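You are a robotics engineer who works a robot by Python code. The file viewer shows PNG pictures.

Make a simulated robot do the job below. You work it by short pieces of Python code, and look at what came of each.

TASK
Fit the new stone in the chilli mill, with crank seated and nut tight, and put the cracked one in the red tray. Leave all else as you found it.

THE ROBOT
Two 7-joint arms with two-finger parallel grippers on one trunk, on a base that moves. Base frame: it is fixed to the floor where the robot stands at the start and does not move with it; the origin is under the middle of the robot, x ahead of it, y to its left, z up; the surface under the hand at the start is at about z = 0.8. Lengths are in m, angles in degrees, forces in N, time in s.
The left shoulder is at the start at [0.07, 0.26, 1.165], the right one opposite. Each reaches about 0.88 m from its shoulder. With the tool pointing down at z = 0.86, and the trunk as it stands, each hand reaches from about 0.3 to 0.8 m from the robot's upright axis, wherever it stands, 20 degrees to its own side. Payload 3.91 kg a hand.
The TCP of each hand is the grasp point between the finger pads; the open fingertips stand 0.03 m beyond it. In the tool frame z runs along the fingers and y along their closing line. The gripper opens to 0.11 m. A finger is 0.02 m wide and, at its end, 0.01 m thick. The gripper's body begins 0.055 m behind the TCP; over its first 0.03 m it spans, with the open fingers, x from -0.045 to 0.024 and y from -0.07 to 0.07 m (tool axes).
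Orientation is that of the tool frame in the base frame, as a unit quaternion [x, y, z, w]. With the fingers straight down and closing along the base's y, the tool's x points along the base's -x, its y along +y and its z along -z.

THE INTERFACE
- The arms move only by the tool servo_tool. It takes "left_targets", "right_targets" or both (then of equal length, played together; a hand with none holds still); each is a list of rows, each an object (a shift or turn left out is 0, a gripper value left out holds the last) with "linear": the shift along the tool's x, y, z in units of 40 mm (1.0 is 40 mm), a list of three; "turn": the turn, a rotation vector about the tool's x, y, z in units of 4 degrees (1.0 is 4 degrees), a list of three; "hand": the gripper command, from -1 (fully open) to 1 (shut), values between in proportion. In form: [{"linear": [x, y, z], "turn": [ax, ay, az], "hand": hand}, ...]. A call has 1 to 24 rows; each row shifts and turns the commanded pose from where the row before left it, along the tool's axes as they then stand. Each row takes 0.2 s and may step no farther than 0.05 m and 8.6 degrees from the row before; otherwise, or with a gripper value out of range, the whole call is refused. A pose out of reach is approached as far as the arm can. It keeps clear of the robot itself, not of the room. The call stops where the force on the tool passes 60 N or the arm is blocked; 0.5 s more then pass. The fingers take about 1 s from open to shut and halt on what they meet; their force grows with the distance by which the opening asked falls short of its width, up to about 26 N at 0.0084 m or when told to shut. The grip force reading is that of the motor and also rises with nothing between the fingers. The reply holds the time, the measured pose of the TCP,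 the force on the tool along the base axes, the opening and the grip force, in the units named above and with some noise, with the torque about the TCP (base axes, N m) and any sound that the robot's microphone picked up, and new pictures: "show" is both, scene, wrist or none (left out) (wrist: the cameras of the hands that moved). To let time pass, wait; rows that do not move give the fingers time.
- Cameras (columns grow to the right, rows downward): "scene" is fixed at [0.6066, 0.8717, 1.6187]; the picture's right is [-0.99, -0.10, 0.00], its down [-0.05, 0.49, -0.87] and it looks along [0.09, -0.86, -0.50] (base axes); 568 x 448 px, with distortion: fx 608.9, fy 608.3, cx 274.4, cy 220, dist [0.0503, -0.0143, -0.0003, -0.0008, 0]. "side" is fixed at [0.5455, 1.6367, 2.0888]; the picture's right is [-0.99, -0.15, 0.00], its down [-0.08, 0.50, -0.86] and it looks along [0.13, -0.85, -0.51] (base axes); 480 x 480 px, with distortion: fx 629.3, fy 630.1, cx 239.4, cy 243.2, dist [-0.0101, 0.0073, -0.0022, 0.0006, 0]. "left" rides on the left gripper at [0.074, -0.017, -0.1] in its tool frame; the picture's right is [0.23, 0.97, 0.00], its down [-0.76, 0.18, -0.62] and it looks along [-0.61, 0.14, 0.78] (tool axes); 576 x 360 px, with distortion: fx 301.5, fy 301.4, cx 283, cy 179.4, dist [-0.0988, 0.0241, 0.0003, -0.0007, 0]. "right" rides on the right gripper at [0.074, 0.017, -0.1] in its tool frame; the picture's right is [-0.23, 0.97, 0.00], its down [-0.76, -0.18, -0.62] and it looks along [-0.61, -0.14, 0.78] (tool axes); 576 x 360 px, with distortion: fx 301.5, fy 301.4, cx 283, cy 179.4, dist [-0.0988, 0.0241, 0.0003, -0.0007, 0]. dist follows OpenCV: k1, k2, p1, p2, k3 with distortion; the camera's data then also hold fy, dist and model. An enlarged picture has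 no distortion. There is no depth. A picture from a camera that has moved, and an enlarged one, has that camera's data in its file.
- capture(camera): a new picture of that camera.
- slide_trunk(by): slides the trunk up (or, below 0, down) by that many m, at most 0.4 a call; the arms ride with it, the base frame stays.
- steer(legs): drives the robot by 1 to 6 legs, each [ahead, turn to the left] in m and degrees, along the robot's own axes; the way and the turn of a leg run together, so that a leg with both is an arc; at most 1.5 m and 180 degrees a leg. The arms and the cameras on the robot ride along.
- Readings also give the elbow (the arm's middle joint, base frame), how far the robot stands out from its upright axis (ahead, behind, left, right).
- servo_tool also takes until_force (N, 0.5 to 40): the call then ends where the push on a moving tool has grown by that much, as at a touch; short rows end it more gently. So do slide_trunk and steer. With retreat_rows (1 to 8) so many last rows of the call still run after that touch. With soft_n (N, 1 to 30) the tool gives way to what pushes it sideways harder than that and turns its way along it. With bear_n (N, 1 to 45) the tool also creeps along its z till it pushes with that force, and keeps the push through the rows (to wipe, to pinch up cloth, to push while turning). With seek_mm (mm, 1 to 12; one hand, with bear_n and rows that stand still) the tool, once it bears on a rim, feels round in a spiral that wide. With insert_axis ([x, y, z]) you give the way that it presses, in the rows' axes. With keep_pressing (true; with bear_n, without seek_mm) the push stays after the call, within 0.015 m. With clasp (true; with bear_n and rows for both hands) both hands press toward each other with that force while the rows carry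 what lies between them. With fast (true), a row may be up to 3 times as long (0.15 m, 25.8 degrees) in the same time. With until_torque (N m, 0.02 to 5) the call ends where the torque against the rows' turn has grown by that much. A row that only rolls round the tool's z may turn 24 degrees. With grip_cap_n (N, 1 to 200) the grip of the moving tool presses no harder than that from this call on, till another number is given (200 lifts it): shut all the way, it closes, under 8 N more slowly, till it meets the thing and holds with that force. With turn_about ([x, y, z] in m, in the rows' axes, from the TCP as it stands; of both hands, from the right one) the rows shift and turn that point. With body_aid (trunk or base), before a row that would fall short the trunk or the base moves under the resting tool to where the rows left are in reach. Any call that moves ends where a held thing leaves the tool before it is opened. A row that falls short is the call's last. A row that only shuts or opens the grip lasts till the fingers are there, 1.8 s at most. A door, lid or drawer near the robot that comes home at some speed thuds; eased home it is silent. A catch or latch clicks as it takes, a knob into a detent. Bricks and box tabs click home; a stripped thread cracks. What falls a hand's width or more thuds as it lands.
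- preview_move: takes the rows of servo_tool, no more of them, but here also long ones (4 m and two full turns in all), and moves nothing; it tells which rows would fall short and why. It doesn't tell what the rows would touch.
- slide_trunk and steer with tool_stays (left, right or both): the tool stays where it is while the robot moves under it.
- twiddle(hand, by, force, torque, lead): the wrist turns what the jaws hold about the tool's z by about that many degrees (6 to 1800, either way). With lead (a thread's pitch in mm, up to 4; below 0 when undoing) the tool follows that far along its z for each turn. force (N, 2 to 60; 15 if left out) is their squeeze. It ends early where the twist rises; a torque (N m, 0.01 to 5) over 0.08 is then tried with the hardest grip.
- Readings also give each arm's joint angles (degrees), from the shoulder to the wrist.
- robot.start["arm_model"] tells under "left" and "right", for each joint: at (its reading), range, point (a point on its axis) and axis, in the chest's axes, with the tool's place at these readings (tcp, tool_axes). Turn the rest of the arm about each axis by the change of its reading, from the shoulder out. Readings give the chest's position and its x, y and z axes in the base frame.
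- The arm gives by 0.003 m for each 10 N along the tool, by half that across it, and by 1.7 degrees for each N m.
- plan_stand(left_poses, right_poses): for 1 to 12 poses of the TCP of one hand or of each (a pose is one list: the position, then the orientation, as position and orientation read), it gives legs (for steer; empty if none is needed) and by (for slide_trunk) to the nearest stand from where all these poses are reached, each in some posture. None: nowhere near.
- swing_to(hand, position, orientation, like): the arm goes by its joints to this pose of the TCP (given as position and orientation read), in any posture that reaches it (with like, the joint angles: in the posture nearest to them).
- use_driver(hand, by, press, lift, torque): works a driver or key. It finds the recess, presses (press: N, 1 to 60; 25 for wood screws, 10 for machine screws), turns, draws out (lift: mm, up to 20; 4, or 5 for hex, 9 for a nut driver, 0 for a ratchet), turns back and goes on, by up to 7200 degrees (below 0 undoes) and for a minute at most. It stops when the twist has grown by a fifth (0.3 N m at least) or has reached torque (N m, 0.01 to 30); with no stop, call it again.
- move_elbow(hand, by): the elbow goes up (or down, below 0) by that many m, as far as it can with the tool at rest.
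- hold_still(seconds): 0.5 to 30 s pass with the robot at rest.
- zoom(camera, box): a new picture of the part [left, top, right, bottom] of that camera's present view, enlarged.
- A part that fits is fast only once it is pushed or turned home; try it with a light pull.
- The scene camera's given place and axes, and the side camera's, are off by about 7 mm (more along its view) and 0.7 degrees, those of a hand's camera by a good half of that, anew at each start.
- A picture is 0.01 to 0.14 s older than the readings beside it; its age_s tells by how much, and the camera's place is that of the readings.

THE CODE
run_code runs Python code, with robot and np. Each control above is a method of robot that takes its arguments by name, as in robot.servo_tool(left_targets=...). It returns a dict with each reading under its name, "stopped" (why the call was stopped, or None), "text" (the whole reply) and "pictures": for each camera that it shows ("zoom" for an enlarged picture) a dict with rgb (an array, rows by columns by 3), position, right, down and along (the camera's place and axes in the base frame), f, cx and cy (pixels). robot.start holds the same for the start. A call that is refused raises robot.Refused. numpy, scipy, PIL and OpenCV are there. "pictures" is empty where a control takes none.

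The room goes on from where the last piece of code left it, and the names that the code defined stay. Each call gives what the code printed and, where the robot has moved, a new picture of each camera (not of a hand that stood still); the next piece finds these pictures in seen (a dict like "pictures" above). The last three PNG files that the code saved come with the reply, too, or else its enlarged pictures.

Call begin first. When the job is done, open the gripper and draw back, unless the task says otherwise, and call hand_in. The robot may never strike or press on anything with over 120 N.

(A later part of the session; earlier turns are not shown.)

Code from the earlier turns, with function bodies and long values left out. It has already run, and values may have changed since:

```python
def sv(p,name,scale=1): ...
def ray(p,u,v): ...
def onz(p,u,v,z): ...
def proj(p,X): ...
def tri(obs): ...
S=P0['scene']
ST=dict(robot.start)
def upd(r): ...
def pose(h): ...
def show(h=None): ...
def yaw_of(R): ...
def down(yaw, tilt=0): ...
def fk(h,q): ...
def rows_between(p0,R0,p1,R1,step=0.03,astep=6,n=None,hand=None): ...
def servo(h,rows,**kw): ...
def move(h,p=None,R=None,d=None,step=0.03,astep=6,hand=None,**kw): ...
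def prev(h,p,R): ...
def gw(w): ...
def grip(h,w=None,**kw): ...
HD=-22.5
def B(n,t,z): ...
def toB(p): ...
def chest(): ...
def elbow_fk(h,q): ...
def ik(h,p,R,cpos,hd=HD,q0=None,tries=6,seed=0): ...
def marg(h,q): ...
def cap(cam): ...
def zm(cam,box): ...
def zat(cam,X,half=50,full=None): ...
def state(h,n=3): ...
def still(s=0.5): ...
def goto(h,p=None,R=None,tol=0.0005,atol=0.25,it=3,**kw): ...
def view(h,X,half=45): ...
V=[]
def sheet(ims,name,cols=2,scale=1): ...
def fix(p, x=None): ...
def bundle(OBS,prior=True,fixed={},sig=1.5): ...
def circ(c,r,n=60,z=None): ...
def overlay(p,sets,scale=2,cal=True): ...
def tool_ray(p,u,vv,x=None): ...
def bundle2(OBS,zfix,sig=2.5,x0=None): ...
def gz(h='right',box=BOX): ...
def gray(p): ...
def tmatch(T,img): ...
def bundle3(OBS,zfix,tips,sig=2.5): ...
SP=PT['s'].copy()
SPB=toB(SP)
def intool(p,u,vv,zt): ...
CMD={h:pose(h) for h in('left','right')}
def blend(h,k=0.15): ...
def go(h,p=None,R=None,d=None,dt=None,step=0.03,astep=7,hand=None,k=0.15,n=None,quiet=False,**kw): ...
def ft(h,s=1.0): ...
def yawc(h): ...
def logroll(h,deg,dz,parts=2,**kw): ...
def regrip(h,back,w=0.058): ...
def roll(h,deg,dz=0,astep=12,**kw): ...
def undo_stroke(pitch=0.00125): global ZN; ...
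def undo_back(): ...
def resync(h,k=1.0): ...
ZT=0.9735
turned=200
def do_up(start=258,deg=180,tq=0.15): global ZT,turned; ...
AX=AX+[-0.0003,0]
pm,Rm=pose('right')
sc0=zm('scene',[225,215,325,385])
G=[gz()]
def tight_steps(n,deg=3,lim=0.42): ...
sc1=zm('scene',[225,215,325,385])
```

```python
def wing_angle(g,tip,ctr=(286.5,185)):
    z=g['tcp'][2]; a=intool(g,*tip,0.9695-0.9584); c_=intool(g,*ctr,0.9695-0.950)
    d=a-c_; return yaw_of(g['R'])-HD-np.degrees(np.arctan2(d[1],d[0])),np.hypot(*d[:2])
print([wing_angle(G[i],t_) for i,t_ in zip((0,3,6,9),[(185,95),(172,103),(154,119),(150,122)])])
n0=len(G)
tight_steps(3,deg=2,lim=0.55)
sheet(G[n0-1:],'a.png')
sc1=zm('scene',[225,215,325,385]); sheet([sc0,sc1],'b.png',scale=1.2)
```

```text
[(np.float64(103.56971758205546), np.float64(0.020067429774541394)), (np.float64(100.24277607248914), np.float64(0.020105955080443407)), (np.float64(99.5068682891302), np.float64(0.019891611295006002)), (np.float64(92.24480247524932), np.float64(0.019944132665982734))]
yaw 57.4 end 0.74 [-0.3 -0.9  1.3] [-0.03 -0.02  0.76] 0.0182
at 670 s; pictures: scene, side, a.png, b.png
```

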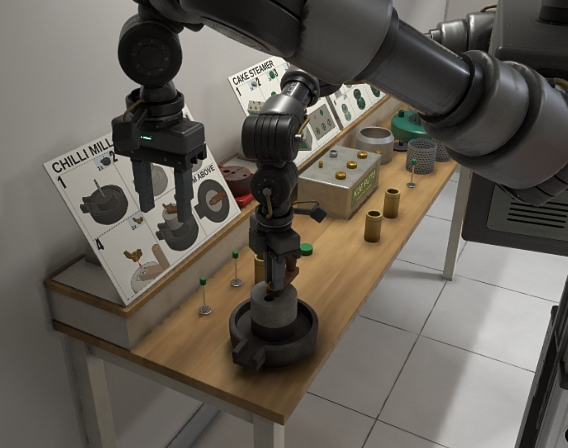

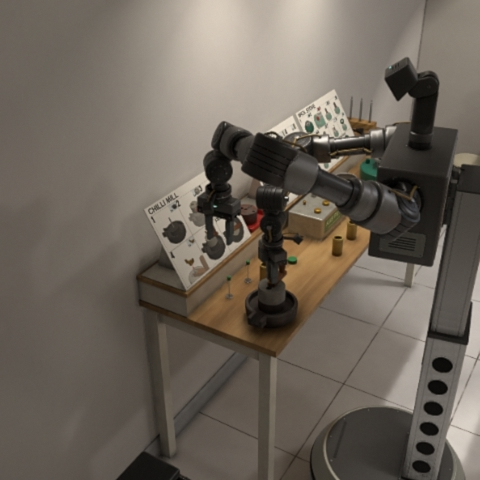

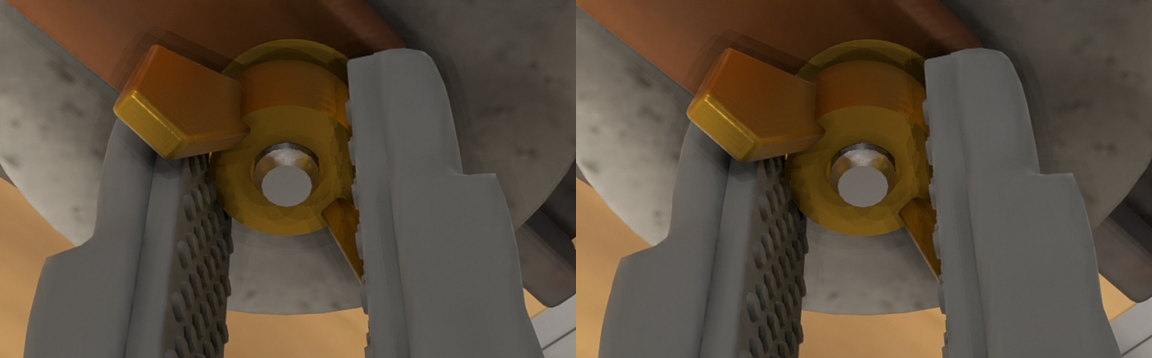

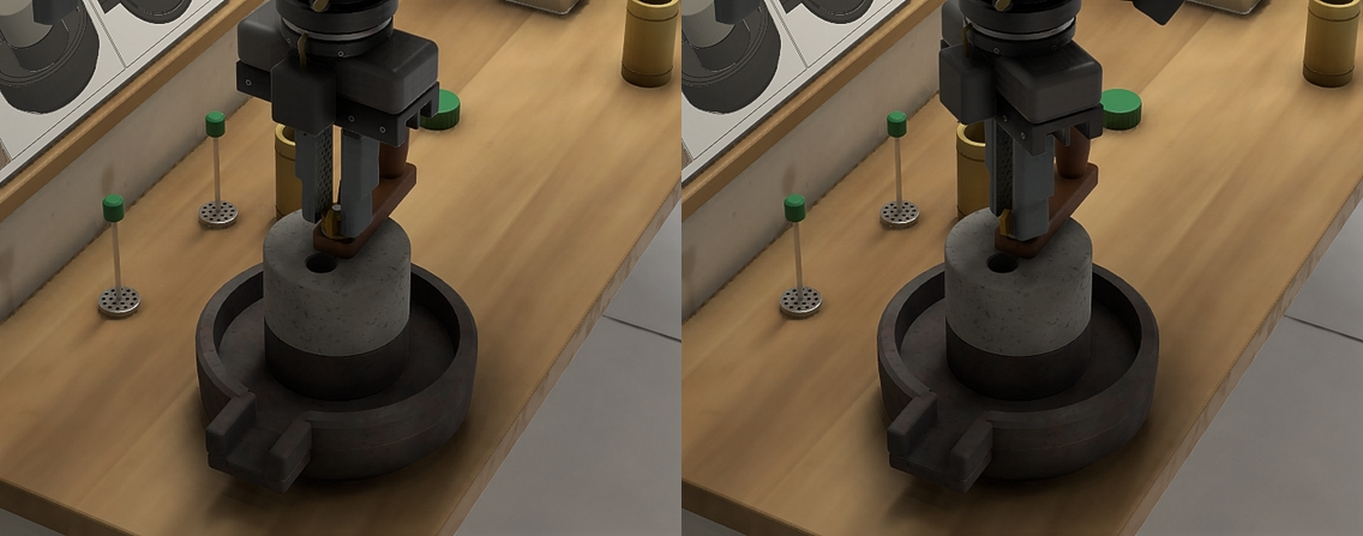

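```python
r=grip('right',0.05); print([l for l in r['text'].split('\n') if 'sound' in l or 'hear' in l], ft('right')); blend('right',0.7)
go('right',d=[0,0,0.03],step=0.006,until_force=4)
go('right',[SP[0],SP[1],1.05],down(HD+90),hand=-1,k=0.3)
f0=view('right',SP+[0,0,-0.003],55)
go('right',B(SPB[0]+0.07,SPB[1],1.05),down(HD+180),k=0.3,astep=8)
f1=view('right',SP+[0,0,-0.003],55)
sheet([V[0],f0,V[8],f1],'a.png')
go('right',B(0.66,0.0,1.12),down(HD+120))
go('right',B(0.62,-0.20,1.18),down(HD+60)); show()
sv(zm('scene',[240,235,315,310]),'b.png',1.5)
sheet([S['rgb'],cap('scene')],'c.png',scale=1.3)
```

```text
[] (array([ 0.5, -0.3,  0.6]), array([0.01, 0.01, 0.01]))
STOP None ['right hand out of reach, approached as far as the arm can: row 6 (row 6: joint 3, 4 at its end (1 is at the shoulder); short by 0.016 m and 5.0 degrees)']
left p [0.8255 0.166  1.2487] zax [ 0.0005  0.0028 -1.    ] yaw -111.6 F [-0.3, -0.4, -0.2] M [-0.02, -0.01, -0.02] w 0.0502 gf 0.0 q [126.5, 37.1, -124.5, 105.4, -72.1, 24.5, 54.2]
right p [ 0.5432 -0.3506  1.1567] zax [-0.0082  0.0021 -1.    ] yaw 62.0 F [0.3, -0.1, 1.2] M [0.03, -0.01, 0.02] w 0.1095 gf 0.1 q [131.8, 25.5, -146.1, 144.0, -40.9, -0.5, 114.4]
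t 684.9 stopped None
at 685 s; pictures: scene, right, side, a.png, b.png, c.png
```

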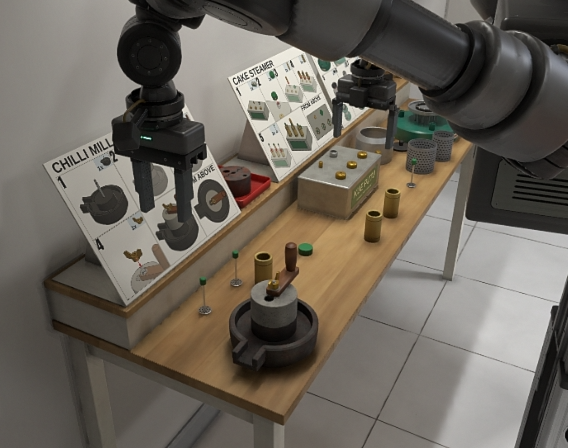

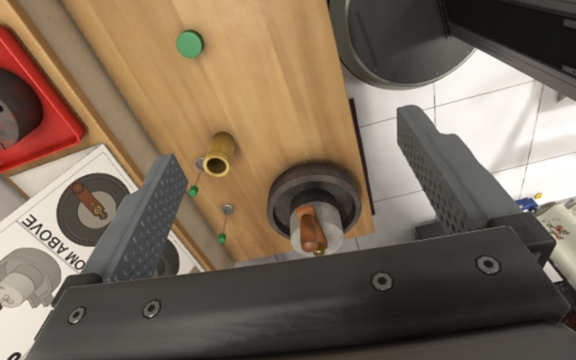

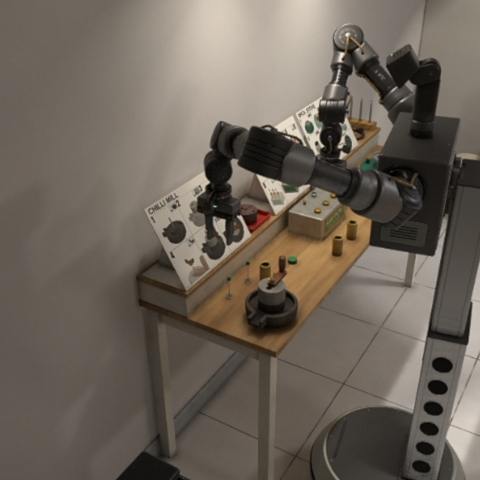

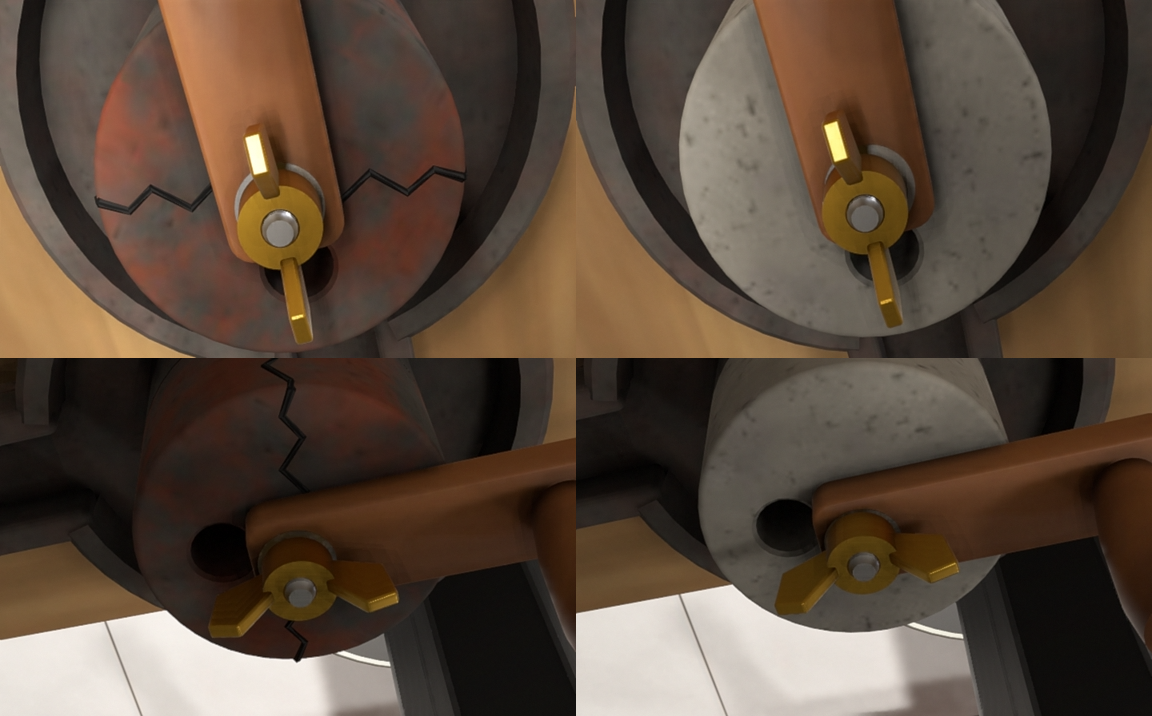

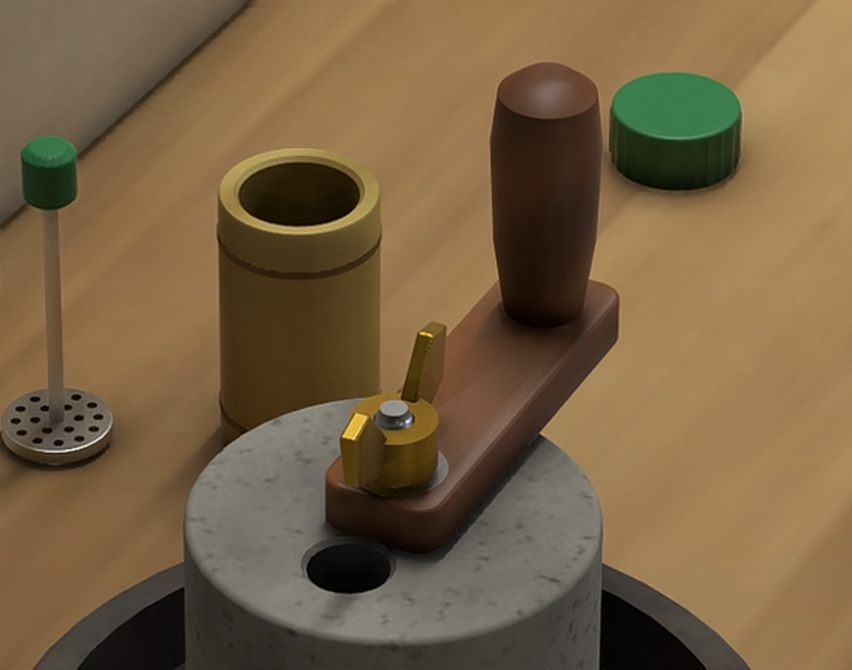

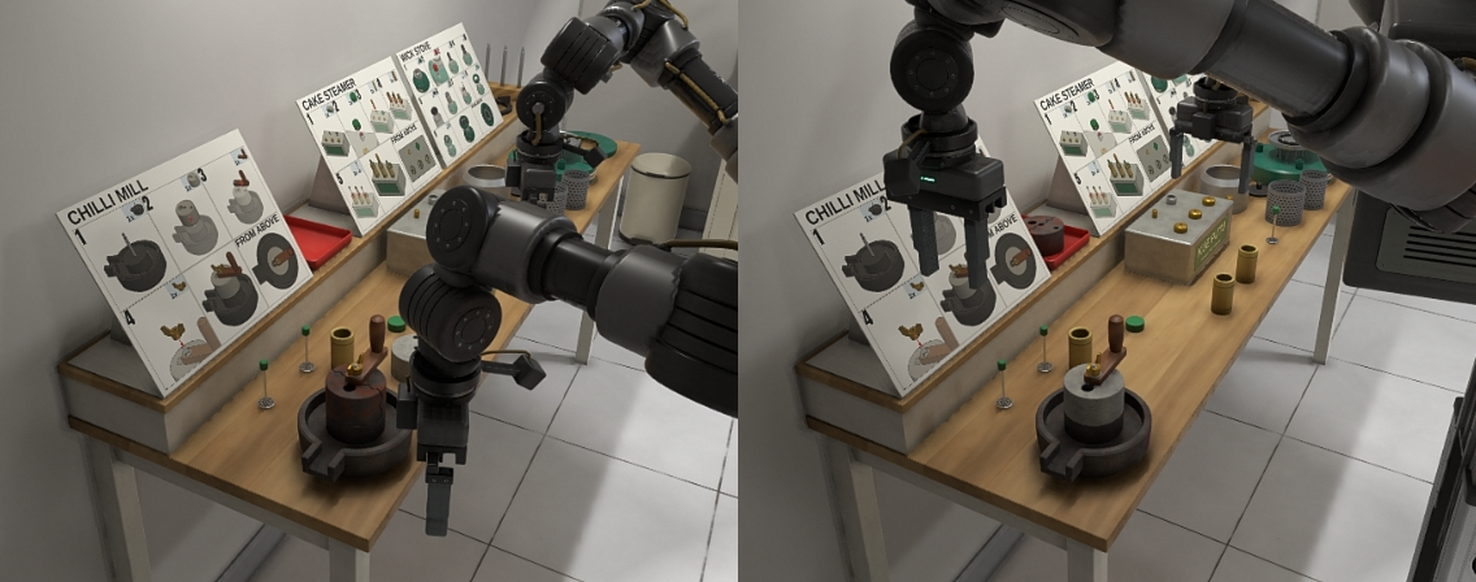

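```python
grip('left',0.11); still(2); show()
sv(zm('scene',[195,140,345,385]),'a.png',2)
```

```text
left p [0.8268 0.1636 1.2485] zax [ 0.0005  0.0028 -1.    ] yaw -111.6 F [0.3, 0.1, -0.3] M [-0.01, -0.02, 0.02] w 0.1096 gf 0.0 q [126.5, 37.0, -124.4, 105.4, -72.2, 24.5, 54.2]
right p [ 0.544  -0.3514  1.1563] zax [-0.0089 -0.0007 -1.    ] yaw 62.0 F [0.1, -0.4, 0.3] M [0.0, 0.04, 0.01] w 0.1095 gf 0.1 q [131.8, 25.5, -146.1, 144.0, -40.9, -0.5, 114.4]
t 687.8 stopped None
at 688 s; pictures: scene, left, side, a.png
```

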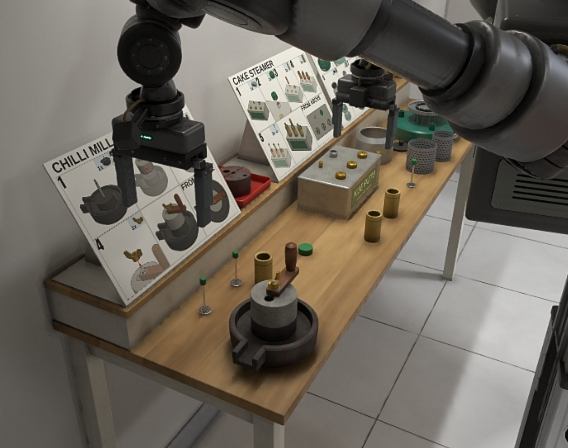

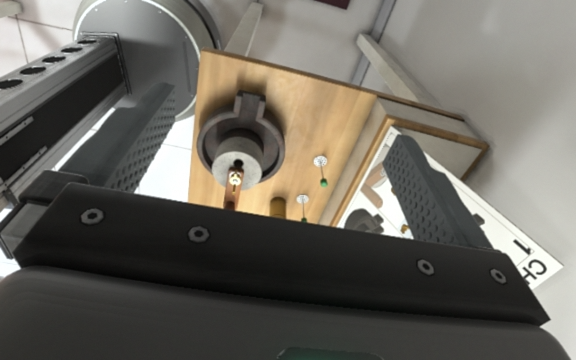

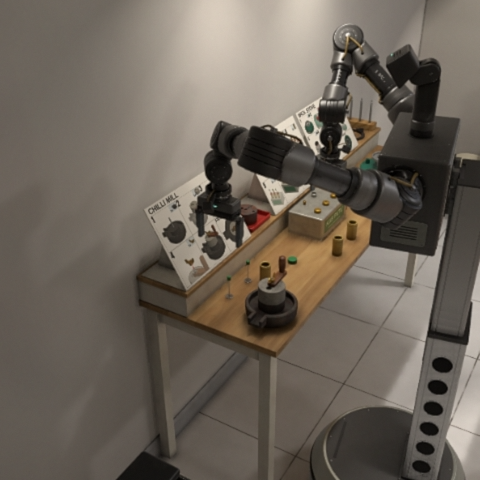

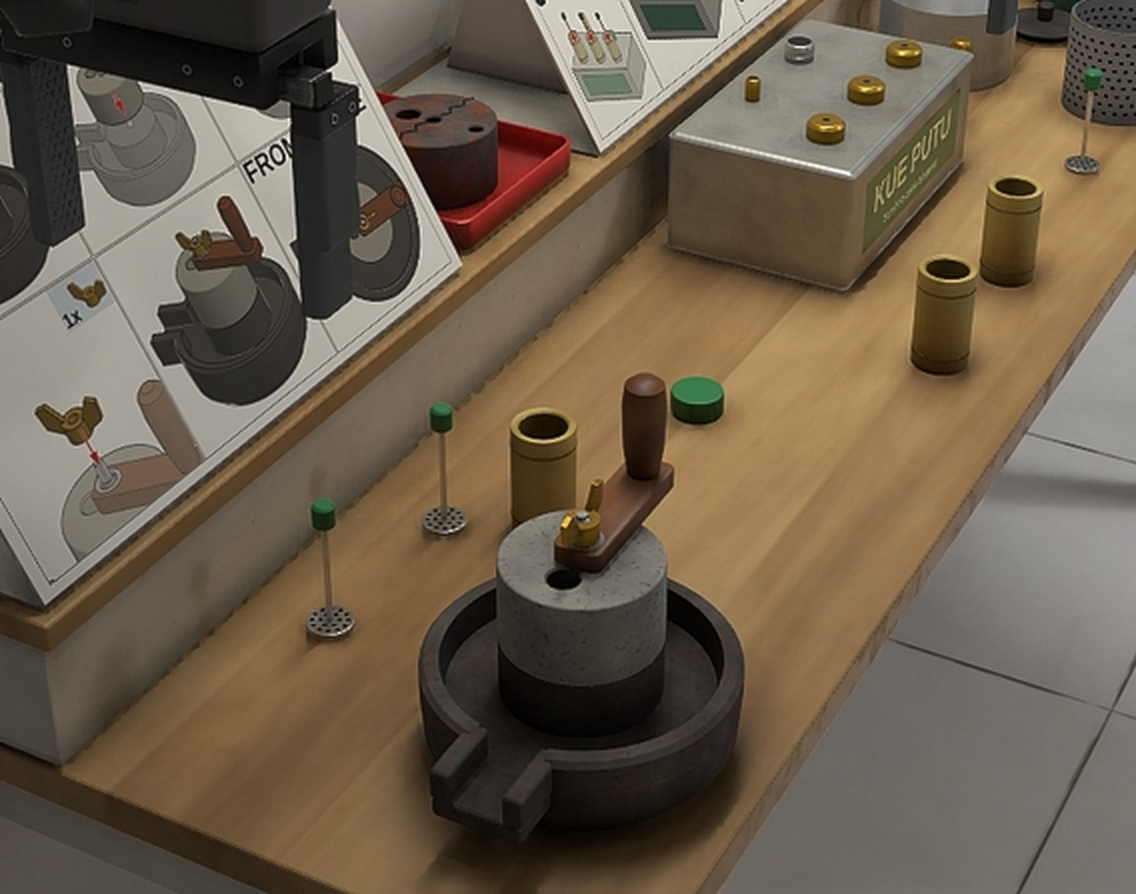

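Request:
hand_in()

```text
Handed in.
```

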